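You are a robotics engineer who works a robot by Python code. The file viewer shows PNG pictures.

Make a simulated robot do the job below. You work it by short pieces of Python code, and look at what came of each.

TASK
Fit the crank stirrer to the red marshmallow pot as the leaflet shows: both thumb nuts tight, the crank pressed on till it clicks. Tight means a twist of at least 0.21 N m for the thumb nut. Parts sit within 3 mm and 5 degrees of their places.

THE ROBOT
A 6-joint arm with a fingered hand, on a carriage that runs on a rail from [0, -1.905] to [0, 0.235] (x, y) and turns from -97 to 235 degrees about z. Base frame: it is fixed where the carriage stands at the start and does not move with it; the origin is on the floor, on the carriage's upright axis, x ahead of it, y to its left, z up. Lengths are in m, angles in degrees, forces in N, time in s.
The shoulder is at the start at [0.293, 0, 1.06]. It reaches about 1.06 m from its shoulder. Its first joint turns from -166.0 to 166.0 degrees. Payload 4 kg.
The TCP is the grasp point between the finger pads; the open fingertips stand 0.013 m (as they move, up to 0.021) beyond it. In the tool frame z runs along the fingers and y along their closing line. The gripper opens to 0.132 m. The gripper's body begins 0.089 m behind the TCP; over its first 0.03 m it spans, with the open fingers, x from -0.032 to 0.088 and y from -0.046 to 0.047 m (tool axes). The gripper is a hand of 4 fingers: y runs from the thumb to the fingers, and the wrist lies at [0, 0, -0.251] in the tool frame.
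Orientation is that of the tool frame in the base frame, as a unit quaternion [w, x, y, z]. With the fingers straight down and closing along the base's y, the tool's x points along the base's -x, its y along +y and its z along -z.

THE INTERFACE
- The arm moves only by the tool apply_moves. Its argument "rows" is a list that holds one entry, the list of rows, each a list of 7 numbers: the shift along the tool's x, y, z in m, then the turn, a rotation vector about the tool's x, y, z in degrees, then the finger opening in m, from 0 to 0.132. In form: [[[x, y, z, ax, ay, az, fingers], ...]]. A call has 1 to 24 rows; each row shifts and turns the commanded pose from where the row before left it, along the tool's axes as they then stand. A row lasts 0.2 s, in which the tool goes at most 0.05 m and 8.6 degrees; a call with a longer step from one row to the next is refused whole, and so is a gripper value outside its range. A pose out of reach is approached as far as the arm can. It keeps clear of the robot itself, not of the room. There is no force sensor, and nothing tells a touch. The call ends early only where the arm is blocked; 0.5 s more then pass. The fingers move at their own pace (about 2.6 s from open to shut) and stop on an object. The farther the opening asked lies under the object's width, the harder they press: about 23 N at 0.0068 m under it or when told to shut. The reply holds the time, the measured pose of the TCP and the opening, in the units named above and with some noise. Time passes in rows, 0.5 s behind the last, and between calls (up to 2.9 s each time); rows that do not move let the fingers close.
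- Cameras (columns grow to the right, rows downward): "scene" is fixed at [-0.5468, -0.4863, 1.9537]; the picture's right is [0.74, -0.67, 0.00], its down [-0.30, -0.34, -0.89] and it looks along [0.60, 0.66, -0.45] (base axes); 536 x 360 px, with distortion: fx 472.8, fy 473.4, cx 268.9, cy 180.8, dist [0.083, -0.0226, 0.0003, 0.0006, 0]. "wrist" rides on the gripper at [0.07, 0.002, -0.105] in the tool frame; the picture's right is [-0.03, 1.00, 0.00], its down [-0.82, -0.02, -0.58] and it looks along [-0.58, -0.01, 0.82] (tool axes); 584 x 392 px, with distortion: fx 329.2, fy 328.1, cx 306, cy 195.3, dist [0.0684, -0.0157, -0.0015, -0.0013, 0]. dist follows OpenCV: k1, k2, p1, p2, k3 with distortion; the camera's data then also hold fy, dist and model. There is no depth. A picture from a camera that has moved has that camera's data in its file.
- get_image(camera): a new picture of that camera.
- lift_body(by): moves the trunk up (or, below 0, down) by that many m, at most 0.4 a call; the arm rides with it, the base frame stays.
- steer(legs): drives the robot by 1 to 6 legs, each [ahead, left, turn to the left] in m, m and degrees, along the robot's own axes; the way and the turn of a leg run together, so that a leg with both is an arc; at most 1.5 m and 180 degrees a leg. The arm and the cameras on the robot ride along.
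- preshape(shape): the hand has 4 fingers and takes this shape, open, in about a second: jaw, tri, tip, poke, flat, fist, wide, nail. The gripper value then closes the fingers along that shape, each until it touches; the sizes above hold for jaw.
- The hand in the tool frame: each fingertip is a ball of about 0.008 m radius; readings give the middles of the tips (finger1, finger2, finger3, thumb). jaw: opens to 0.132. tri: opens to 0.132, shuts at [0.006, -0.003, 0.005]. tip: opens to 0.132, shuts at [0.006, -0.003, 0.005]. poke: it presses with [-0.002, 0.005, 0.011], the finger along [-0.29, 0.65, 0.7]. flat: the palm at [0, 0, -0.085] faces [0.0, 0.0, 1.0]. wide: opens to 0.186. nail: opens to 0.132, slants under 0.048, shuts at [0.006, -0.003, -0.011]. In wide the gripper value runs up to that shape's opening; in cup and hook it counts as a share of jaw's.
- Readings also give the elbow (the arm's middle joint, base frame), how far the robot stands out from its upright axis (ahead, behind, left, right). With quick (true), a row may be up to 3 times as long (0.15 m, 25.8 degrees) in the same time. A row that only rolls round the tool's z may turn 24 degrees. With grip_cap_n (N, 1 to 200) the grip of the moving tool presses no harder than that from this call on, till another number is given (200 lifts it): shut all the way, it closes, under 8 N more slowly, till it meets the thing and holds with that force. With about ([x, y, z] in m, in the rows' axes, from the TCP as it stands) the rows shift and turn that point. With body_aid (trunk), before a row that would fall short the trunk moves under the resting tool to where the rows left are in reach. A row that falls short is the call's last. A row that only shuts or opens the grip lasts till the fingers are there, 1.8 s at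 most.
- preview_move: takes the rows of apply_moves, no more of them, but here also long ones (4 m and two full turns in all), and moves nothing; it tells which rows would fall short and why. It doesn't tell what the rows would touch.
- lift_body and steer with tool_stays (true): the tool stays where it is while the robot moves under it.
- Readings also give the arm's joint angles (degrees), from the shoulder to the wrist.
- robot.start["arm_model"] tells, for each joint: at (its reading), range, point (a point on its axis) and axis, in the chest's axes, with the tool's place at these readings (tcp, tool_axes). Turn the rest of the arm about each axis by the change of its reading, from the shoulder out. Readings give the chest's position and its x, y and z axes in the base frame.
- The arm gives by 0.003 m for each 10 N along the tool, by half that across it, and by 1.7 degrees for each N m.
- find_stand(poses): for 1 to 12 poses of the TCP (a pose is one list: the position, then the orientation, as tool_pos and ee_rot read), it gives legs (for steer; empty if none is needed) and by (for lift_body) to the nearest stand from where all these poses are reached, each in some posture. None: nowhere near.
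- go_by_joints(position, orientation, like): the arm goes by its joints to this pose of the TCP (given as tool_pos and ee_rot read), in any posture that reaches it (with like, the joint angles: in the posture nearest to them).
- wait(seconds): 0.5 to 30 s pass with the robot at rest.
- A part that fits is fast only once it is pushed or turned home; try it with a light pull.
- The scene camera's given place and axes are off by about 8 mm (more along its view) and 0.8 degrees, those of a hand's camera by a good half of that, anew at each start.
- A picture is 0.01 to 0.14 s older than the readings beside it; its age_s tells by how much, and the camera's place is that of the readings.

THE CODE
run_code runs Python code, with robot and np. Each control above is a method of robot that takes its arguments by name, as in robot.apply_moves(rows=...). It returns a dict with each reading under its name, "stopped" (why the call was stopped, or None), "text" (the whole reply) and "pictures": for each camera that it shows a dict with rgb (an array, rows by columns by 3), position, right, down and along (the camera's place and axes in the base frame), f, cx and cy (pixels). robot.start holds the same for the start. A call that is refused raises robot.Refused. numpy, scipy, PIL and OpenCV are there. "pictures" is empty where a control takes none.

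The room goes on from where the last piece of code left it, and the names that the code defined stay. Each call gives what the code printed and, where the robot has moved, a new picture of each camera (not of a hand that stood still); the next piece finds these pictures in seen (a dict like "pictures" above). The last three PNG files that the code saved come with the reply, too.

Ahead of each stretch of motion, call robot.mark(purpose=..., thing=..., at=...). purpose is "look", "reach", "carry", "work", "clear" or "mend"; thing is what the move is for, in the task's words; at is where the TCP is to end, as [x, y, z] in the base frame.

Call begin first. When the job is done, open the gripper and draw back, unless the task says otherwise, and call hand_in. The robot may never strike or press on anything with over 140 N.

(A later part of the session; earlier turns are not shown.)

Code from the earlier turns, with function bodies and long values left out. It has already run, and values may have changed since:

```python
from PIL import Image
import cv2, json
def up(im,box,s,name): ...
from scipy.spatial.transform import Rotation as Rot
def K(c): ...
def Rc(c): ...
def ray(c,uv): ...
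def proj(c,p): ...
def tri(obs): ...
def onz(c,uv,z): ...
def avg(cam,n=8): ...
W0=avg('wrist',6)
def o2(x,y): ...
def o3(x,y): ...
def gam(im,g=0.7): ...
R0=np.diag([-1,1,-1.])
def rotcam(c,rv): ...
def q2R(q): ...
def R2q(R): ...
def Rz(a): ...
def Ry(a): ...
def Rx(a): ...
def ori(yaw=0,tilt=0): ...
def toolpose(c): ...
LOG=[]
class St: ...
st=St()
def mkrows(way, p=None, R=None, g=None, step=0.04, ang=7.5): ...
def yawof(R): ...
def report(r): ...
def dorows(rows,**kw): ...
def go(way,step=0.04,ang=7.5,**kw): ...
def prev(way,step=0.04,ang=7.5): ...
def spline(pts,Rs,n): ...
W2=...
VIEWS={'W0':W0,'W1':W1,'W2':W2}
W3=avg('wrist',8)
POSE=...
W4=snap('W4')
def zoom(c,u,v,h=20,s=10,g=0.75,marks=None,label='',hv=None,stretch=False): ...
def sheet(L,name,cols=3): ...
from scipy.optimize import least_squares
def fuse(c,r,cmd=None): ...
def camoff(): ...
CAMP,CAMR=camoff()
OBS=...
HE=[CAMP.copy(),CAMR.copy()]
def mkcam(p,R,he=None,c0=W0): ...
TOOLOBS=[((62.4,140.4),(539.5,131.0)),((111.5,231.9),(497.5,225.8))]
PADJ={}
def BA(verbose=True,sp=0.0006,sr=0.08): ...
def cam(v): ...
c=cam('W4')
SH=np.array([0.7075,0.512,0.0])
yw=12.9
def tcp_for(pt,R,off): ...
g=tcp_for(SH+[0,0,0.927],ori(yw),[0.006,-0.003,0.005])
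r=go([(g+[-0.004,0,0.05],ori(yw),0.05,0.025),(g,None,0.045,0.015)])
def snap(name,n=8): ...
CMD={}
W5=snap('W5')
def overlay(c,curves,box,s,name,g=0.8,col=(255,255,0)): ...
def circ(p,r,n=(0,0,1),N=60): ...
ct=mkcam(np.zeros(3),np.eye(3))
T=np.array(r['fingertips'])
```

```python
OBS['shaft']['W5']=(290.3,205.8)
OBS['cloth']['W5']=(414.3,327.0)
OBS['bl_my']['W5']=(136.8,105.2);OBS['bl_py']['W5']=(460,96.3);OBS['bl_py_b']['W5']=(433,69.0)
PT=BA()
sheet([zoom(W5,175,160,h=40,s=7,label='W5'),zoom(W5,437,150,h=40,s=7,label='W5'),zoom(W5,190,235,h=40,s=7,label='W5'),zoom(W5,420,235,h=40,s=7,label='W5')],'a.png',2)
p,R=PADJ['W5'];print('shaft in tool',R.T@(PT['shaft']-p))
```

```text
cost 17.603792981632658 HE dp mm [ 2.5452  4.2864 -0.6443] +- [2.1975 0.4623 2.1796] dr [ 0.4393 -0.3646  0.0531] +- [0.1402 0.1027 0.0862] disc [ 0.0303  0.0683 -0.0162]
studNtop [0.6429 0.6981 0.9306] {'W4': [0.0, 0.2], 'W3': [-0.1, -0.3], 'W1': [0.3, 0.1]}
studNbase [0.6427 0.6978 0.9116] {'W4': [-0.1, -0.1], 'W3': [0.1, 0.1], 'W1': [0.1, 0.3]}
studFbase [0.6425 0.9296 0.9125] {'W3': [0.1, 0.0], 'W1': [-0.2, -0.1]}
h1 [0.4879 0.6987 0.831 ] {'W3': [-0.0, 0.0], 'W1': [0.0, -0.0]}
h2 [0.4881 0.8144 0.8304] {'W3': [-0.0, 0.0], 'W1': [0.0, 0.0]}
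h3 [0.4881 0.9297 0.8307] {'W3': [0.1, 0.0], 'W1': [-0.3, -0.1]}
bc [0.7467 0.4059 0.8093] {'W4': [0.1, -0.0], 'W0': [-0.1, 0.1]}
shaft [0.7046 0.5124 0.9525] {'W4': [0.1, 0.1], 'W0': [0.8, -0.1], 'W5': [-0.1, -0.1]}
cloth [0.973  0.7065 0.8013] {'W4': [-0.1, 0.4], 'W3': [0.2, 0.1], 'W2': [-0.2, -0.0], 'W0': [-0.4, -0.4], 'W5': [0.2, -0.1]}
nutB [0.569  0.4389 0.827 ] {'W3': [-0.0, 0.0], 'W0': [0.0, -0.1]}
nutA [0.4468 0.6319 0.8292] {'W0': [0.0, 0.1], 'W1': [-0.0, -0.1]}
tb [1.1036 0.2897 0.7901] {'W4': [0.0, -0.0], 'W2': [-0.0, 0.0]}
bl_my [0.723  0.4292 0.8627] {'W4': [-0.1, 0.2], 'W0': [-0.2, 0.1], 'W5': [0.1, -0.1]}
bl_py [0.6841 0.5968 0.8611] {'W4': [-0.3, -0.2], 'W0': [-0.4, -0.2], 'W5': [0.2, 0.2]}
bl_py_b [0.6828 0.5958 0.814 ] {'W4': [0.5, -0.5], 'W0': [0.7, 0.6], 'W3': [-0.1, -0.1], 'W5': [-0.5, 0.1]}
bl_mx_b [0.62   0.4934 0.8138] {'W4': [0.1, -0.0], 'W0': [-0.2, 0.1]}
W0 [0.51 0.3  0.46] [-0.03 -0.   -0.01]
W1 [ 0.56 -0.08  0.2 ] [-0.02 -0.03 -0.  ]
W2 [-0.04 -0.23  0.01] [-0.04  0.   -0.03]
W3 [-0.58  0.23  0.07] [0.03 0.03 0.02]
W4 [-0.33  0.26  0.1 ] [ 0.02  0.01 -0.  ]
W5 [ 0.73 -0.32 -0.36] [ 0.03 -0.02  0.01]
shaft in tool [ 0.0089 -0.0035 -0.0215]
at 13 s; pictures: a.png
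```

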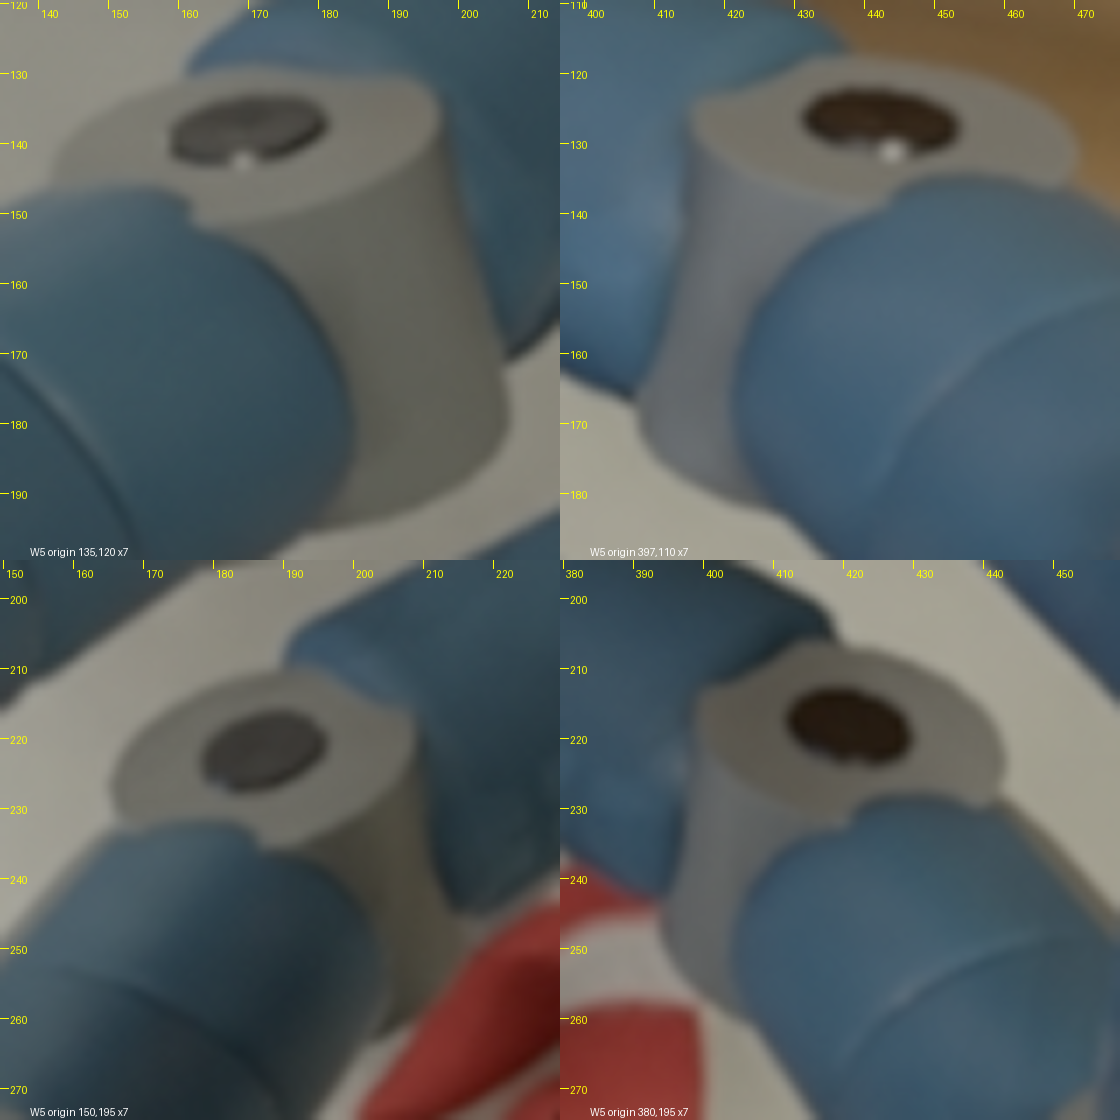

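```python
ct=mkcam(np.zeros(3),np.eye(3))
def tx(uv): o,d=ray(ct,uv);return d[0]/d[2],d[1]/d[2]
for pts in ([(415,127),(407.3,167.5),(398.5,215.5),(393.7,246)],[(197.5,135.5),(207.3,179),(209,219),(216,250)],[(442.3,127),(442.3,127),(420.8,218.3),(420.8,218.3)],[(170,138.3),(170,138.3),(187.3,221.8),(187.3,221.8)]):
    a=np.array([tx(p) for p in pts]);dz=0.036/(a[0,0]-a[2,0])
    print(dz, 'z',dz+HE[0][2],'x',HE[0][0]+a[:,0]*dz,'y',HE[0][1]+a[:,1]*dz)
print(HE[0])
```

```text
0.09784172498057607 z -0.007602582639313585 x [ 0.0288  0.014  -0.0072 -0.0233] y [0.0363 0.0363 0.0362 0.0365]
0.10095584295990612 z -0.004488464659983538 x [ 0.0259  0.0087 -0.0101 -0.0273] y [-0.0341 -0.0344 -0.0375 -0.0378]
0.09455412891170753 z -0.010890178708182124 x [ 0.03   0.03  -0.006 -0.006] y [0.0434 0.0434 0.0434 0.0434]
0.09998451423614808 z -0.005459793383741571 x [ 0.0254  0.0254 -0.0106 -0.0106] y [-0.0429 -0.0429 -0.0458 -0.0458]
[ 0.073   0.0038 -0.1054]
at 13 s; pictures: none, as the robot has not moved
```

```python
import inspect
def BA(verbose=True,sp=0.0006,sr=0.08,dprior=0.0008,only=None):
    names=[n for n in OBS if len(OBS[n])>1];views=sorted({v for n in names for v in OBS[n]})
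    X0=[tri([(mkcam(*POSE[v]),uv) for v,uv in OBS[n].items()])[0] for n in names]
    x0=np.r_[np.zeros(6),np.zeros(6*len(views)),np.ravel(X0),0.027,0.068,-0.016]
    def unpack(x):
        he=[CAMP+x[:3],Rot.from_rotvec(x[3:6]).as_matrix()@CAMR]
        P={v:(POSE[v][0]+x[6+6*i:9+6*i],Rot.from_rotvec(x[9+6*i:12+6*i]).as_matrix()@POSE[v][1]) for i,v in enumerate(views)}
        return he,P,x[6+6*len(views):-3].reshape(-1,3),x[-3:]
    def res(x):
        he,P,X,d=unpack(x);out=[x[:3]/0.003,x[3:6]/np.radians(0.35),[(d[0]-0.0269)/dprior]]
        for i,v in enumerate(views):
            k=2 if v in('W0','W1') else 1
            out+= [x[6+6*i:9+6*i]/sp/k,x[9+6*i:12+6*i]/np.radians(sr)]
        for v in views:
            c=mkcam(*P[v],he);idx=[i for i,n in enumerate(names) if v in OBS[n]]
            out.append((proj(c,X[idx])-np.array([OBS[names[i]][v] for i in idx])).ravel()/0.4)
        c=mkcam(np.zeros(3),np.eye(3),he)
        T=[[d[0],-d[1],d[2]],[d[0],d[1],d[2]],[d[0]-.036,-d[1],d[2]],[d[0]-.036,d[1],d[2]]]
        out.append((proj(c,T)-np.array(TOOLOBS).reshape(4,2)).ravel()/2.0)
        return np.concatenate(out)
    s=least_squares(res,x0,x_scale=0.001,loss='soft_l1',f_scale=2)
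    he,P,X,d=unpack(s.x);HE[:]=he;PADJ.update(P)
    cov=np.linalg.inv(s.jac.T@s.jac);sd=np.sqrt(np.diag(cov))
    print('cost',s.cost,'HE p',he[0],'+-',sd[:3]*1e3,'dr',np.degrees(s.x[3:6]),'+-',np.degrees(sd[3:6]),'disc',d)
    out={}
    for i,n in enumerate(names):
        out[n]=X[i]
        if verbose and (only is None or any(v in only for v in OBS[n])): print(n,X[i],{v:np.round(proj(mkcam(*P[v]),X[i])[0]-uv,1).tolist() for v,uv in OBS[n].items()})
    if verbose:
        for i,v in enumerate(views):
            if only is None or v in only: print(v,np.round(s.x[6+6*i:9+6*i]*1e3,2),np.round(np.degrees(s.x[9+6*i:12+6*i]),2),'vs cmd',np.round((P[v][0]-CMD[v][0])*1e3,2) if v in CMD else '')
    return out
PT=BA(only=['W5'])
p,R=PADJ['W5'];s=R.T@(PT['shaft']-p);print('shaft in tool',s)
d=np.array([s[0]-0.018,s[1]+0.0015,0]);print(d)
r=go([(st.p+st.R@d,None,0.022,0.005)],grip_cap_n=10)
print(r['fingertips'])
W6=snap('W6')
ct=mkcam(np.zeros(3),np.eye(3));ct['rgb']=W6['rgb']
T=np.array(r['fingertips'])
overlay(ct,[circ(t,0.008,t-ct['position']) for t in T]+[[t] for t in T]+[[[0.018,-0.0015,-0.0215],[0.018,-0.0015,0.1]]],(140,20,460,260),4,'b.png')
```

```text
cost 18.485641064329396 HE p [ 0.0707  0.0038 -0.1061] +- [1.1941 0.474  2.1572] dr [ 0.4042 -0.3655  0.0699] +- [0.1381 0.1031 0.0863] disc [ 0.0272  0.0691 -0.0158]
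shaft [0.7068 0.5127 0.9532] {'W4': [0.2, 0.1], 'W0': [0.8, -0.0], 'W5': [-0.2, -0.1]}
cloth [0.9754 0.7068 0.802 ] {'W4': [-0.1, 0.3], 'W3': [0.2, 0.1], 'W2': [-0.2, -0.0], 'W0': [-0.4, -0.4], 'W5': [0.2, -0.1]}
bl_my [0.7253 0.4295 0.8633] {'W4': [-0.1, 0.2], 'W0': [-0.2, 0.1], 'W5': [0.1, -0.1]}
bl_py [0.6864 0.5971 0.8618] {'W4': [-0.3, -0.2], 'W0': [-0.4, -0.2], 'W5': [0.2, 0.2]}
bl_py_b [0.6851 0.5961 0.8147] {'W4': [0.5, -0.5], 'W0': [0.7, 0.6], 'W3': [-0.1, -0.1], 'W5': [-0.5, 0.1]}
W5 [ 0.75 -0.58 -0.37] [ 0.03 -0.02  0.01] vs cmd [-0.21  1.43 -0.95]
shaft in tool [ 0.0066 -0.0035 -0.0222]
[-0.0114 -0.002   0.    ]
t 14.3 stop None pos [0.7246 0.5191 0.9312] yaw 12.97 err mm [ 0.33  2.22 -0.8 ] err deg [ 0.32 -0.    0.07] open 0.021 J [-2.0, 22.8, 0.0, 115.0, 0.5, 42.1, -81.5]
[[0.0177, 0.0146, 0.0035], [-0.0174, 0.0151, 0.004], [-0.0183, -0.0149, 0.0036], [0.0187, -0.0155, 0.0038]]
at 14 s; pictures: scene, wrist, b.png
```

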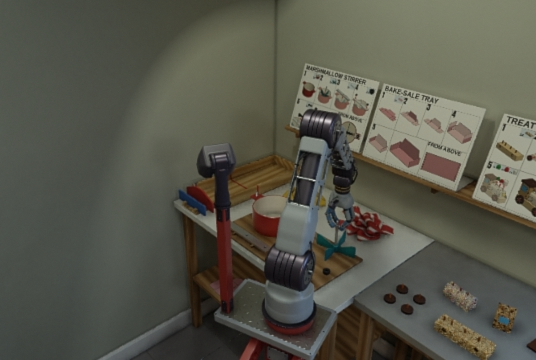

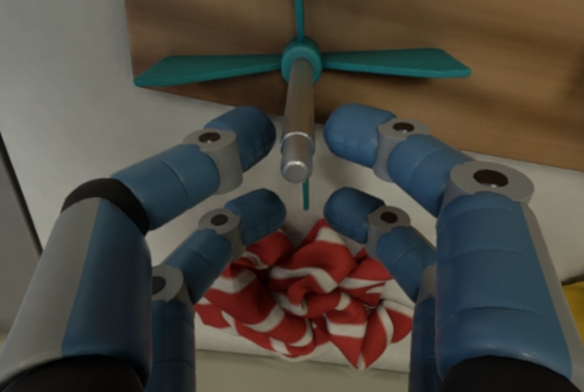

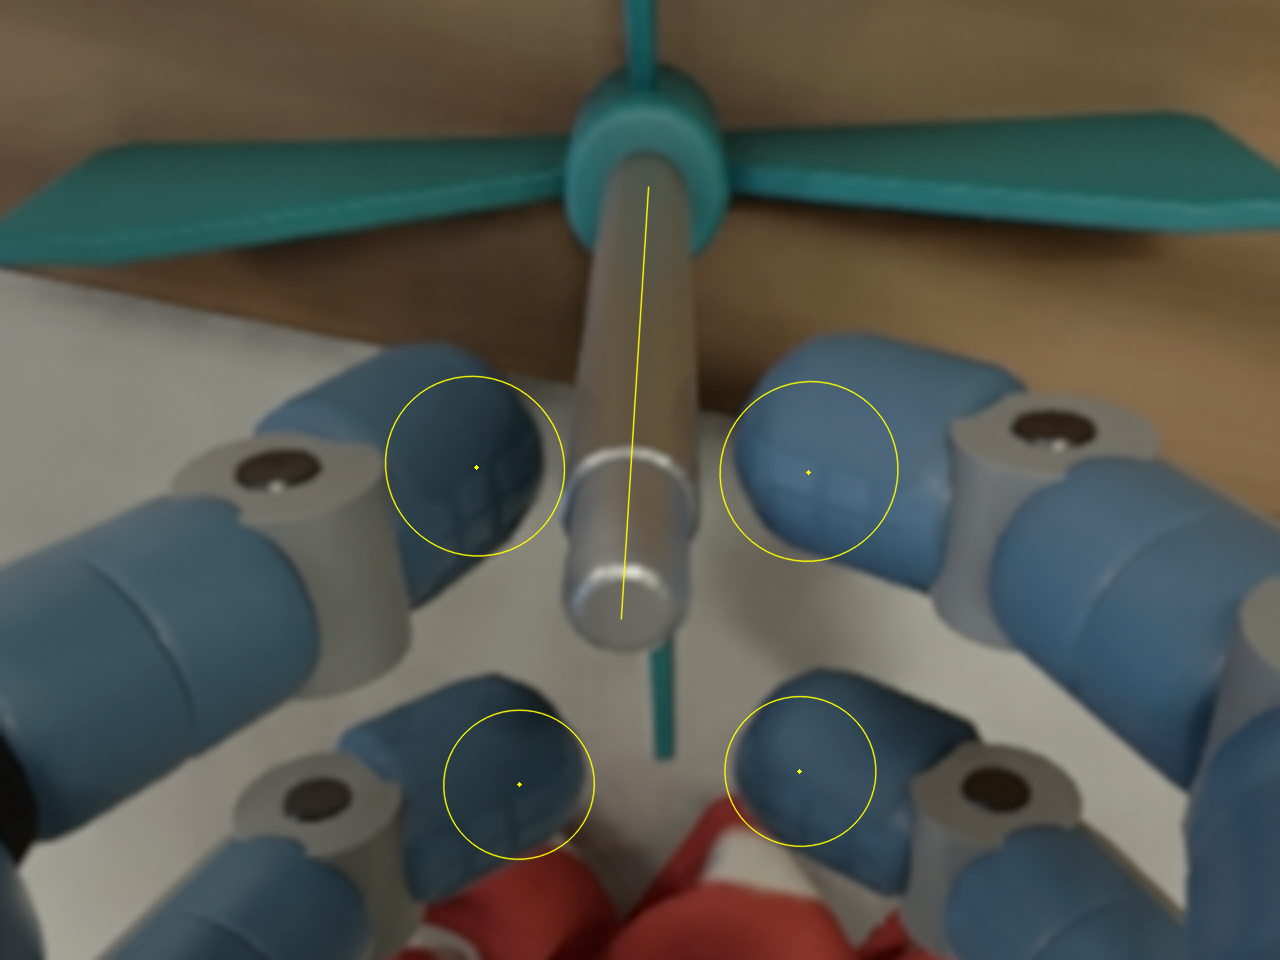

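```python
r=dorows([[0.0003,-0.001,0,0,0,0,0.015],[0,0,0,0,0,0,0.0]],grip_cap_n=12)
print(r['fingertips'])
W7=snap('W7')
ct=mkcam(np.zeros(3),np.eye(3));ct['rgb']=W7['rgb']
T=np.array(r['fingertips'])
overlay(ct,[circ(t,0.008,t-ct['position']) for t in T]+[[t] for t in T]+[[[0.018,0,-0.0215],[0.018,0,0.1]]],(120,20,490,260),3.6,'b.png')
```

```text
t 15.6 stop None pos [0.7246 0.5193 0.9312] yaw 12.96 err mm [ 0.36  3.48 -0.76] err deg [ 0.33 -0.04  0.06] open 0.0091 J [-2.1, 22.8, 0.0, 115.1, 0.5, 42.0, -81.5]
[[0.0181, 0.0102, 0.0046], [-0.0176, 0.0068, 0.0043], [-0.0173, -0.0072, 0.0046], [0.0177, -0.0141, 0.0051]]
at 16 s; pictures: scene, wrist, b.png
```

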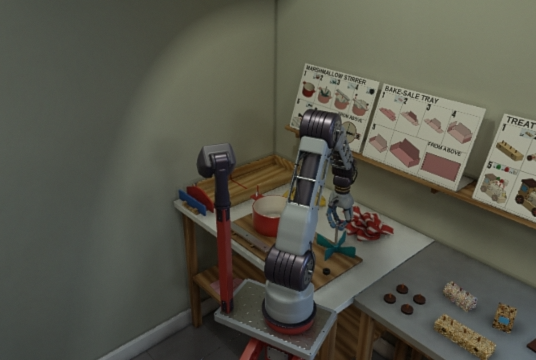

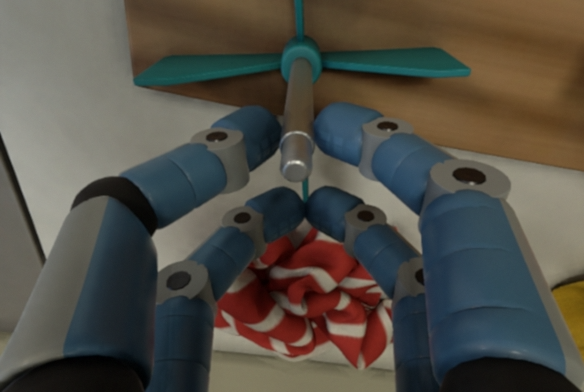

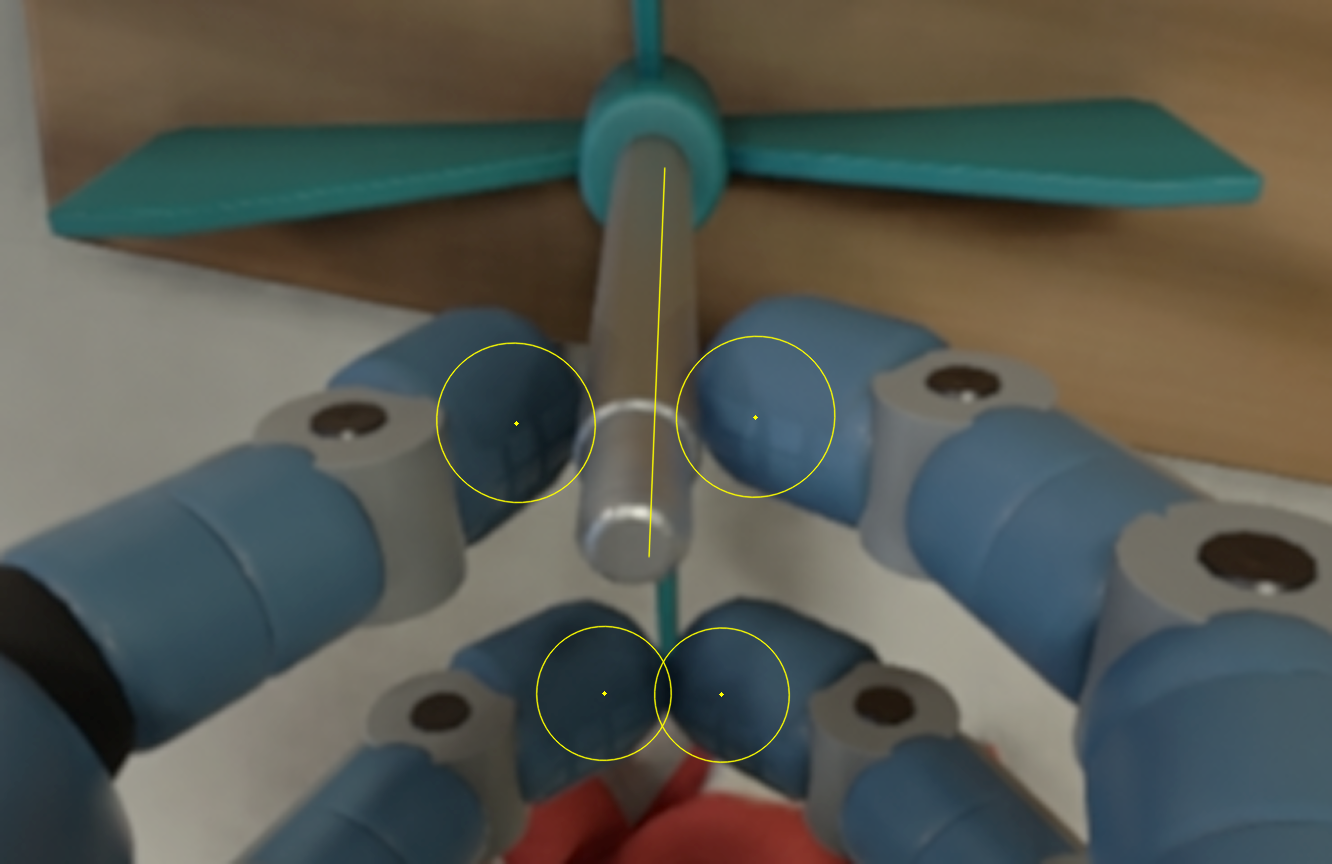

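```python
robot.mark(purpose='carry',thing='stirrer paddle',at=[0.663,0.816,0.935])
r=go([(st.p+[0,0,0.024],None,None,0.008)])
print(r['fingertips'])
W8=snap('W8')
ct=mkcam(np.zeros(3),np.eye(3));ct['rgb']=W8['rgb']
overlay(ct,[[[0.018,0,-0.0215],[0.018,0,0.1]]],(120,20,490,260),3.6,'b.png')
# pot rim from the view above it
c=cam('W3');print(PT['studNbase'],PT['studFbase'])
pc=(PT['studNbase']+PT['studFbase'])/2
overlay(c,[circ(pc,0.092),circ(pc,0.089),circ(pc-[0,0,0.098],0.089),[pc],[pc-[0,0,0.098]]],(220,55,500,255),5,'a.png')
```

```text
t 16.8 stop None pos [0.7241 0.5198 0.9547] yaw 12.93 err mm [-0.13  3.98 -1.25] err deg [ 0.35 -0.04  0.03] open 0.0072 J [-1.9, 20.7, 0.0, 114.0, 0.4, 45.1, -81.6]
[[0.0174, 0.0088, 0.0051], [-0.0184, 0.0041, 0.0045], [-0.0186, -0.005, 0.0039], [0.0167, -0.0131, 0.0052]]
[0.6451 0.6981 0.9123] [0.6449 0.9298 0.9133]
at 17 s; pictures: scene, wrist, b.png, a.png
```

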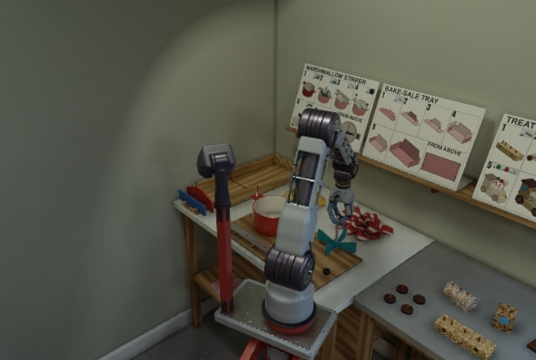

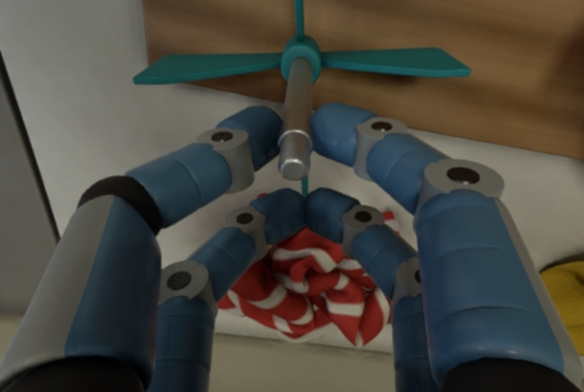

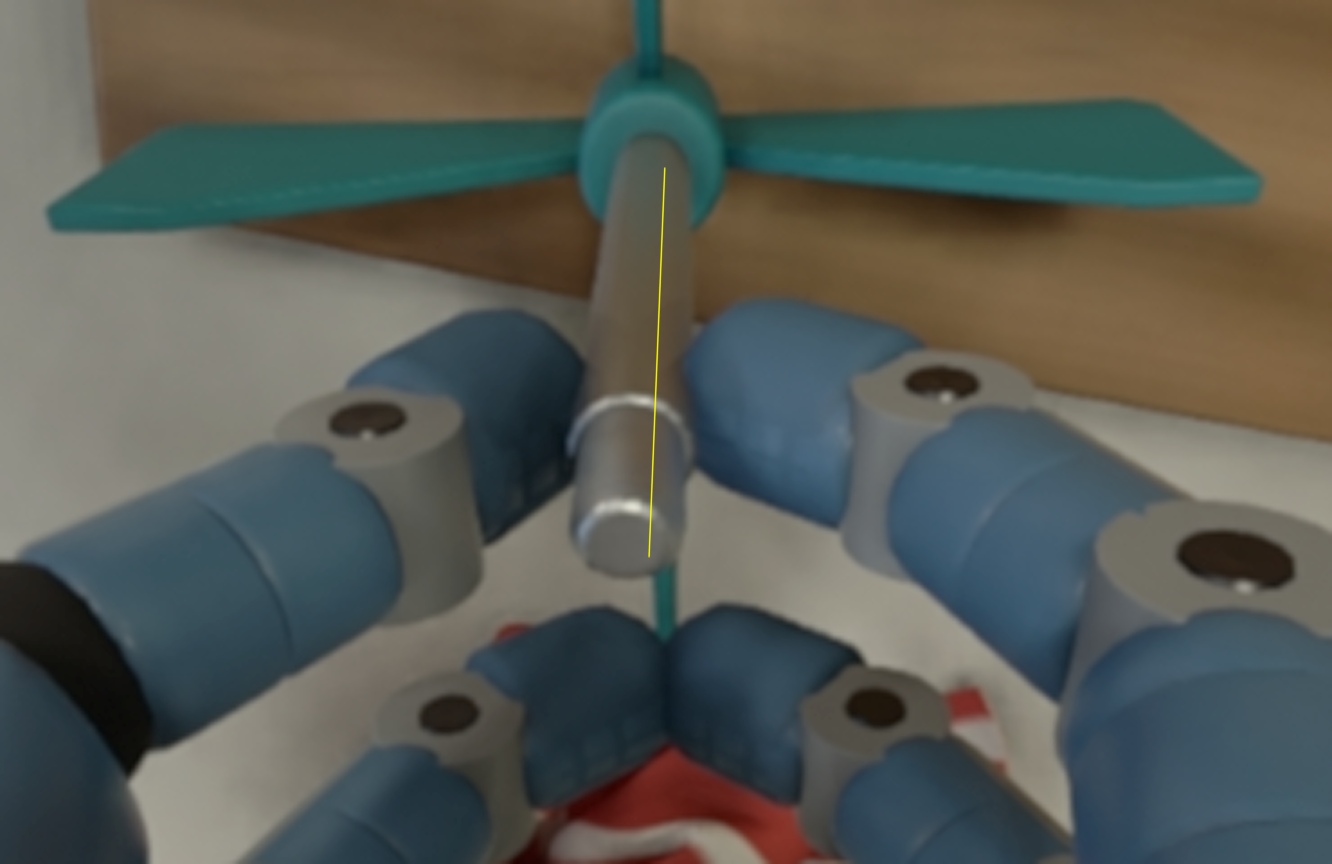

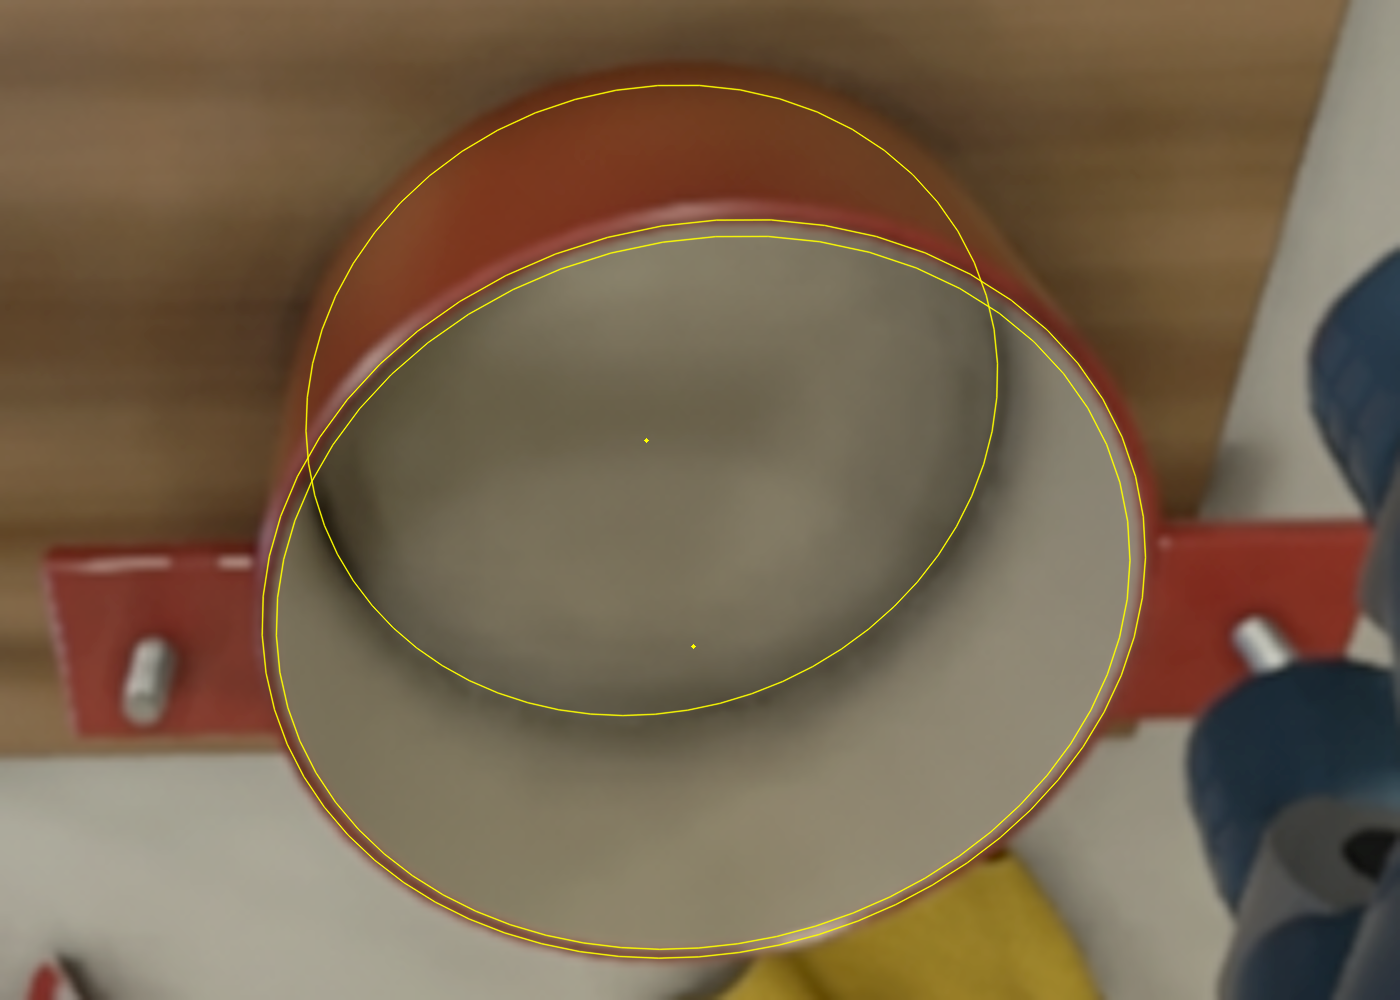

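```python
R1=ori(0)
tgt=tcp_for([0.6447,0.8145,0],R1,[0.0187,-0.0022,0]);print(tgt)
p0=st.p.copy()
pts=[p0,p0+[0,0,0.06],p0+[-0.004,0.025,0.112],[0.70,0.63,1.085],[0.672,0.76,1.083],[tgt[0],tgt[1]-0.004,1.068],[tgt[0],tgt[1],1.05]]
Rs=[st.R,st.R,ori(12),ori(8),ori(2),R1,R1]
way=[(p,R,None,0.03) for p,R in spline(pts,Rs,18)]
print(np.array([w[0] for w in way]))
r=go(way)
print(r['fingertips'],r['tool_pos'])
W9=snap('W9')
up(gam(W9['rgb'],0.8),(0,0,584,392),2.5,'a.png')
```

```text
[0.6634 0.8167 0.    ]
[[0.7244 0.5141 0.979 ]
 [0.7244 0.5142 1.0022]
 [0.724  0.5179 1.0258]
 [0.7228 0.5262 1.0484]
 [0.7204 0.5396 1.0668]
 [0.7167 0.558  1.0784]
 [0.7117 0.58   1.0839]
 [0.7062 0.604  1.0855]
 [0.7005 0.628  1.0851]
 [0.6951 0.6507 1.0844]
 [0.6901 0.6724 1.0839]
 [0.6853 0.6938 1.0836]
 [0.6806 0.7158 1.0833]
 [0.6759 0.7393 1.0831]
 [0.6711 0.7649 1.083 ]
 [0.6666 0.7912 1.0811]
 [0.6637 0.8104 1.0715]
 [0.6634 0.8167 1.05  ]]
t 20.8 stop None pos [0.6631 0.8183 1.05  ] yaw 0.25 err mm [-0.25  1.65 -0.  ] err deg [0.13 0.25 0.25] open 0.0075 J [-31.3, 31.0, 0.0, 80.5, 0.3, 68.4, -39.5]
[[0.0174, 0.0088, 0.0051], [-0.0184, 0.0041, 0.0045], [-0.0186, -0.005, 0.0039], [0.0167, -0.0131, 0.0052]] [0.6633, 0.8179, 1.0498]
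at 21 s; pictures: scene, wrist, a.png
```

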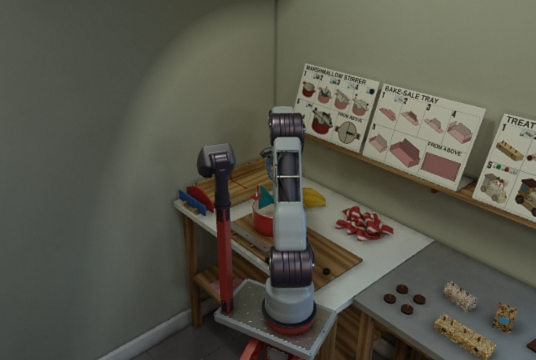

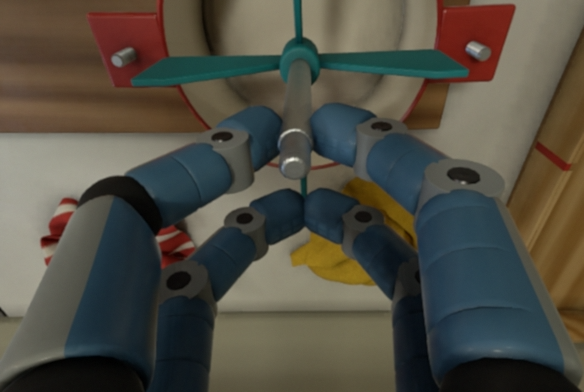

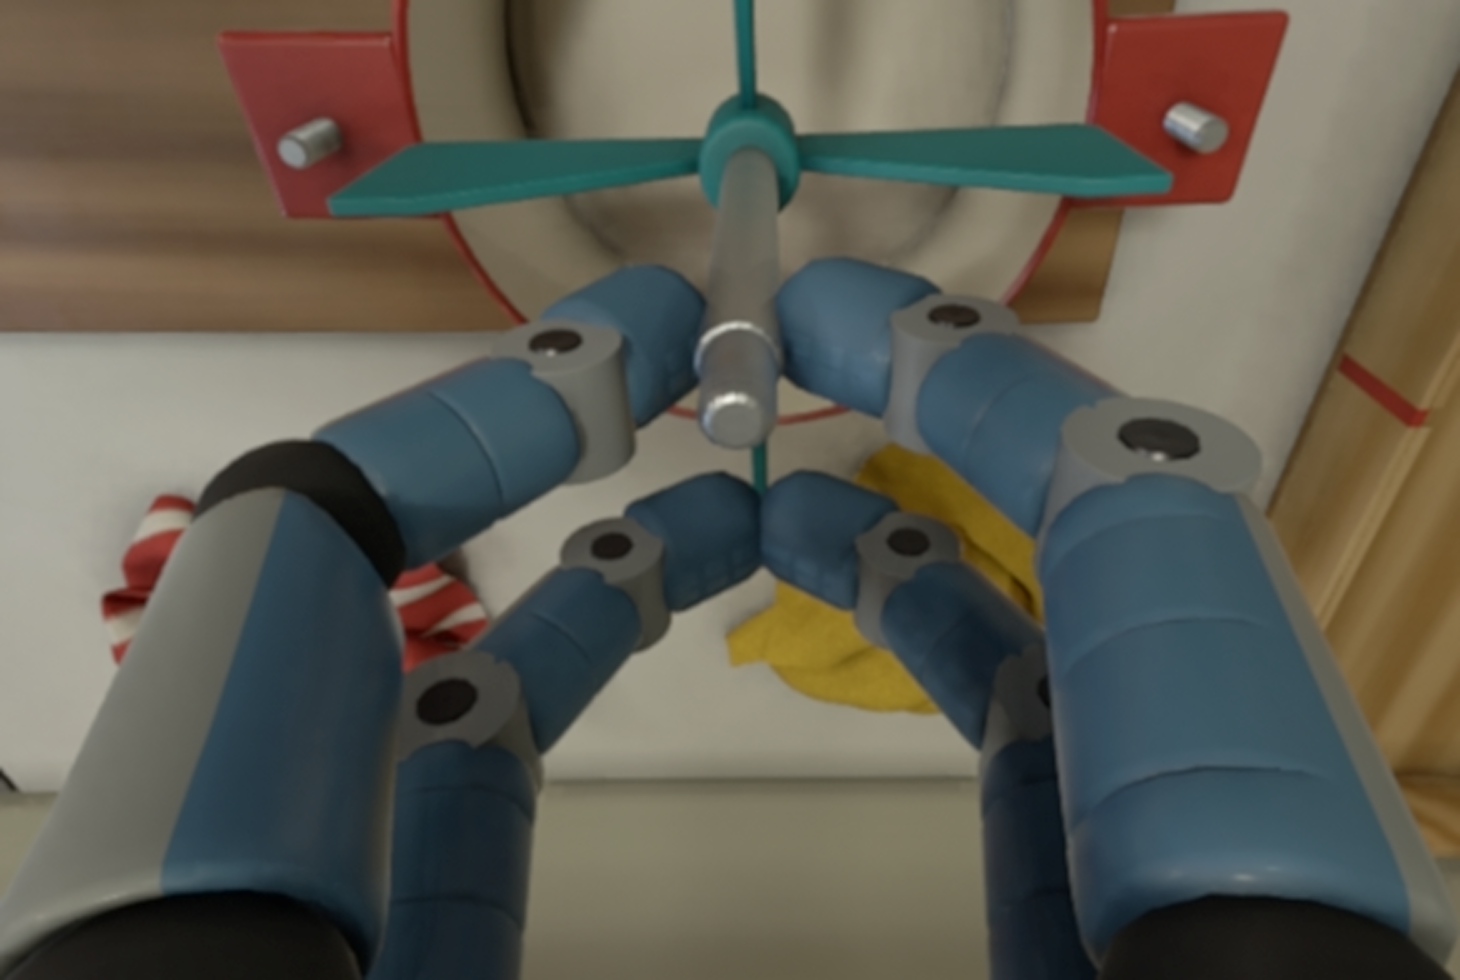

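```python
sheet([zoom(W9,123,57,label='W9'),zoom(W9,478,51,label='W9'),zoom(W9,150,70,label='W9'),zoom(W9,450,63,label='W9'),zoom(W9,293,165,label='W9'),zoom(W9,299,58,h=25,s=8,label='W9')],'a.png')
sheet([zoom(W9,439,125,label='W9'),zoom(W3,445,200,label='W3'),zoom(W9,95,20,label='W9'),zoom(W3,232,170,label='W3'),zoom(W4,535,68,label='W4'),zoom(W9,540,155,label='W9')],'b.png')
```

```text
at 21 s; pictures: a.png, b.png
```

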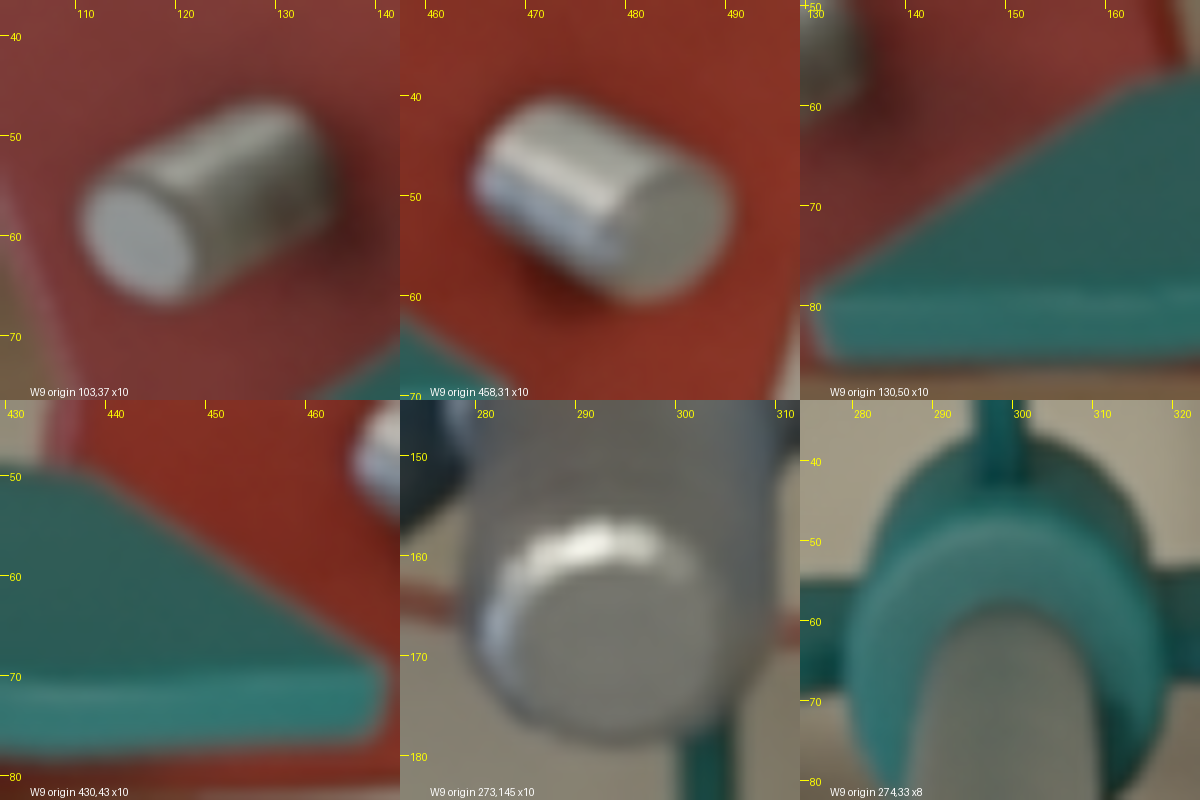

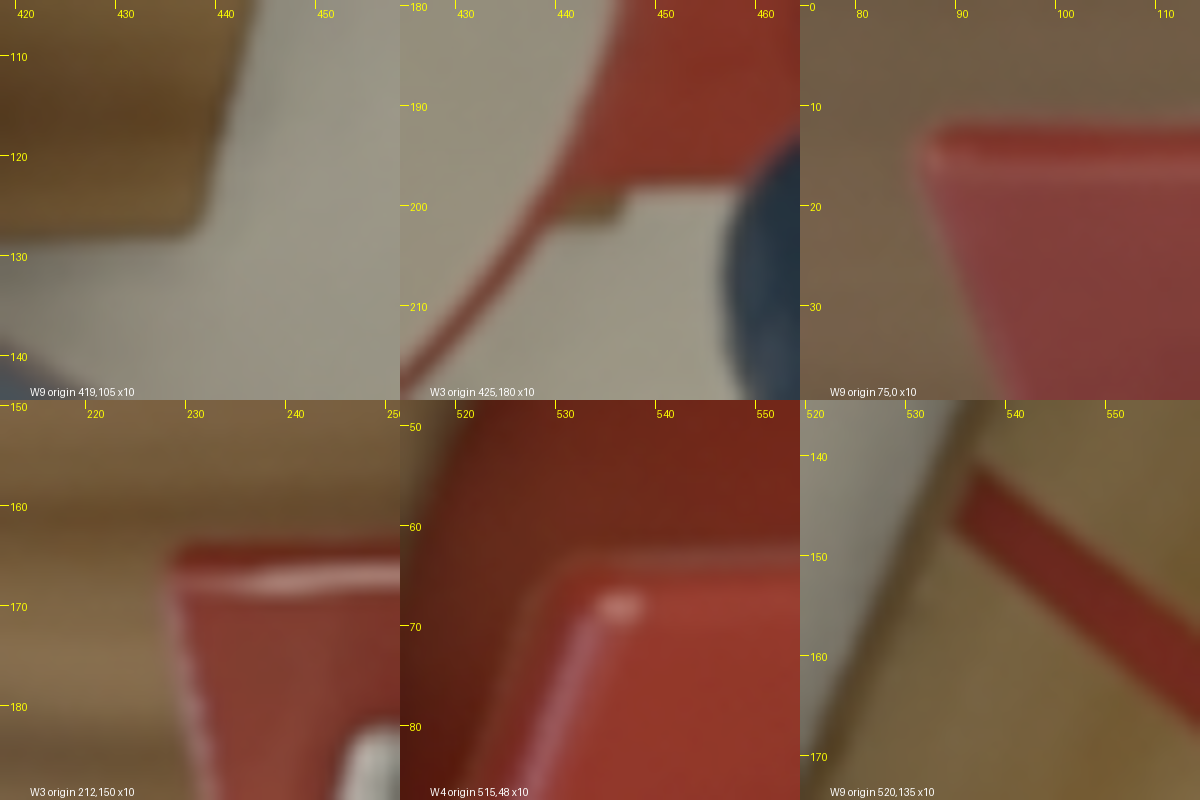

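```python
OBS['studNtop']['W9']=(116.3,60.5);OBS['studNbase']['W9']=(129.5,53.3);OBS['studFbase']['W9']=(471.8,46.8)
OBS['bc2']={'W9':(438.3,128),'W3':(446.6,202)}
PT=BA(only=['W9'])
c=cam('W9')
zt=PT['studNtop'][2]
sN=onz(c,(116.3,60.5),zt);sF=onz(c,(484.8,54.2),zt);print(sN,sF,(sN+sF)/2,np.linalg.norm(sN-sF))
L=np.linalg.norm(PT['bl_my']-PT['bl_py']);print(L)
from scipy.optimize import brentq
z=brentq(lambda z:np.linalg.norm(onz(c,(132,82.2),z)-onz(c,(468,73.2),z))-L,0.9,1.05)
a,b=onz(c,(132,82.2),z),onz(c,(468,73.2),z);print(a,b,(a+b)/2,np.degrees(np.arctan2(a[0]-b[0],b[1]-a[1])))
print('top',onz(c,(294,169.5),z+PT['shaft'][2]-(PT['bl_my'][2]+PT['bl_py'][2])/2))
print('orig',(PT['bl_my']+PT['bl_py'])/2,PT['shaft'])
pc=(sN+sF)/2;pc[2]=PT['studNbase'][2]
overlay(c,[circ(pc,0.0905),circ(pc,0.094),circ(pc-[0,0,0.098],0.0905),[pc]],(70,0,530,200),3,'a.png')
```

```text
cost 19.321865710944277 HE p [ 0.0706  0.0038 -0.1059] +- [1.191  0.4597 2.1205] dr [ 0.3992 -0.3589  0.0693] +- [0.1303 0.0981 0.0786] disc [ 0.0272  0.0691 -0.0157]
studNtop [0.6454 0.6985 0.9311] {'W4': [-0.0, 0.2], 'W3': [-0.2, -0.2], 'W1': [0.2, 0.1], 'W9': [0.0, -0.1]}
studNbase [0.6453 0.6984 0.9118] {'W4': [-0.1, -0.1], 'W3': [0.3, 0.0], 'W1': [0.1, 0.2], 'W9': [-0.1, 0.1]}
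studFbase [0.6449 0.9301 0.9132] {'W3': [0.2, -0.0], 'W1': [-0.2, -0.0], 'W9': [-0.1, 0.0]}
bc2 [0.7493 0.9639 0.8096] {'W9': [0.2, -0.0], 'W3': [-0.3, 0.0]}
W9 [-0.14 -0.18  0.07] [0.   0.01 0.01] vs cmd [-0.29  1.17 -0.06]
[0.6454 0.6984 0.9311] [0.6457 0.9314 0.9311] [0.6456 0.8149 0.9311] 0.23291578054485243
0.17205071037923872
[0.6443 0.7295 0.9806] [0.6428 0.9015 0.9806] [0.6435 0.8155 0.9806] 0.5190219180321761
top [0.6436 0.816  1.0713]
orig [0.7059 0.5133 0.8623] [0.707  0.5127 0.953 ]
at 21 s; pictures: a.png
```

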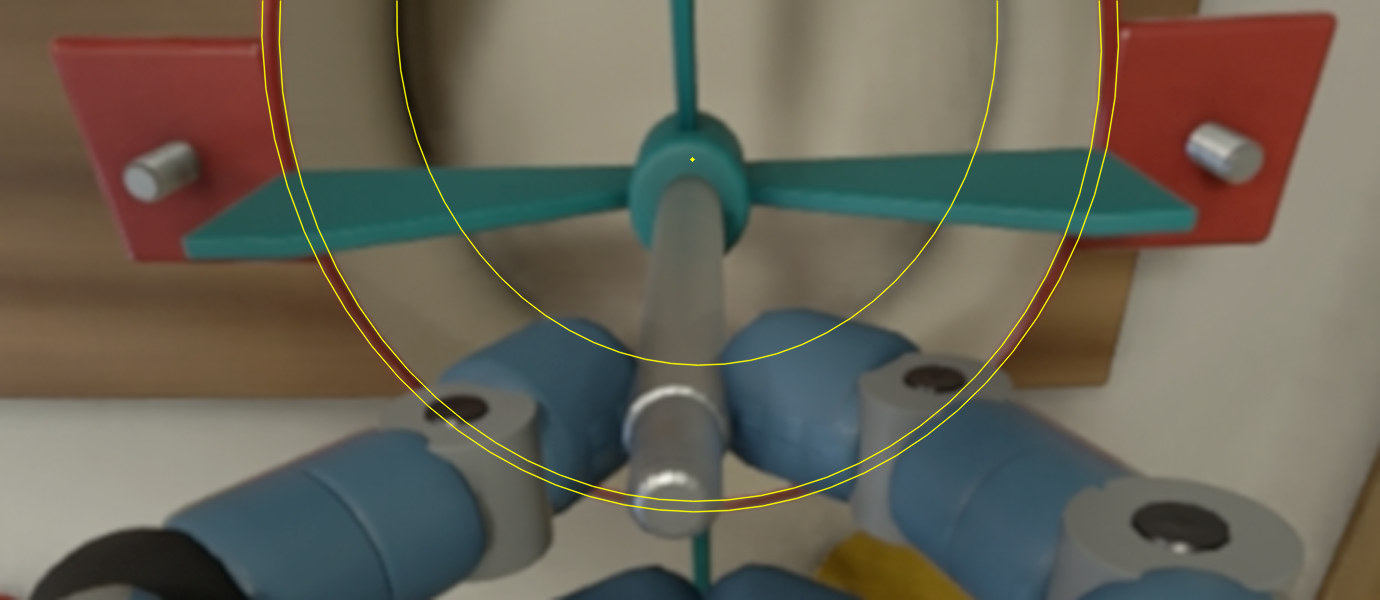

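```python
p0=st.p.copy()
r=go([(p0+[0.0013,-0.0006,-0.02],ori(-0.3),None,0.012),([p0[0]+0.0013,p0[1]-0.0006,0.942],None,None,0.016)])
print(r['fingertips'],r['tool_pos'])
W10=snap('W10')
c=cam('W10')
overlay(c,[circ(pc,0.0905),circ(pc,0.094),circ(pc-[0,0,0.098],0.0905),[[pc[0],pc[1],0.815],[pc[0],pc[1],0.963]],circ(sN,0.004),circ(sF,0.004)],(0,0,584,392),2.5,'a.png')
```

```text
t 22.8 stop None pos [0.6641 0.8193 0.9415] yaw -0.16 err mm [-0.63  3.18 -0.45] err deg [0.2  0.12 0.14] open 0.0072 J [-31.2, 36.9, 0.0, 88.0, 0.3, 55.1, -39.1]
[[0.0174, 0.0088, 0.0051], [-0.0184, 0.0041, 0.0045], [-0.0186, -0.005, 0.0039], [0.0183, -0.0128, 0.0039]] [0.6655, 0.818, 0.9418]
at 23 s; pictures: scene, wrist, a.png
```

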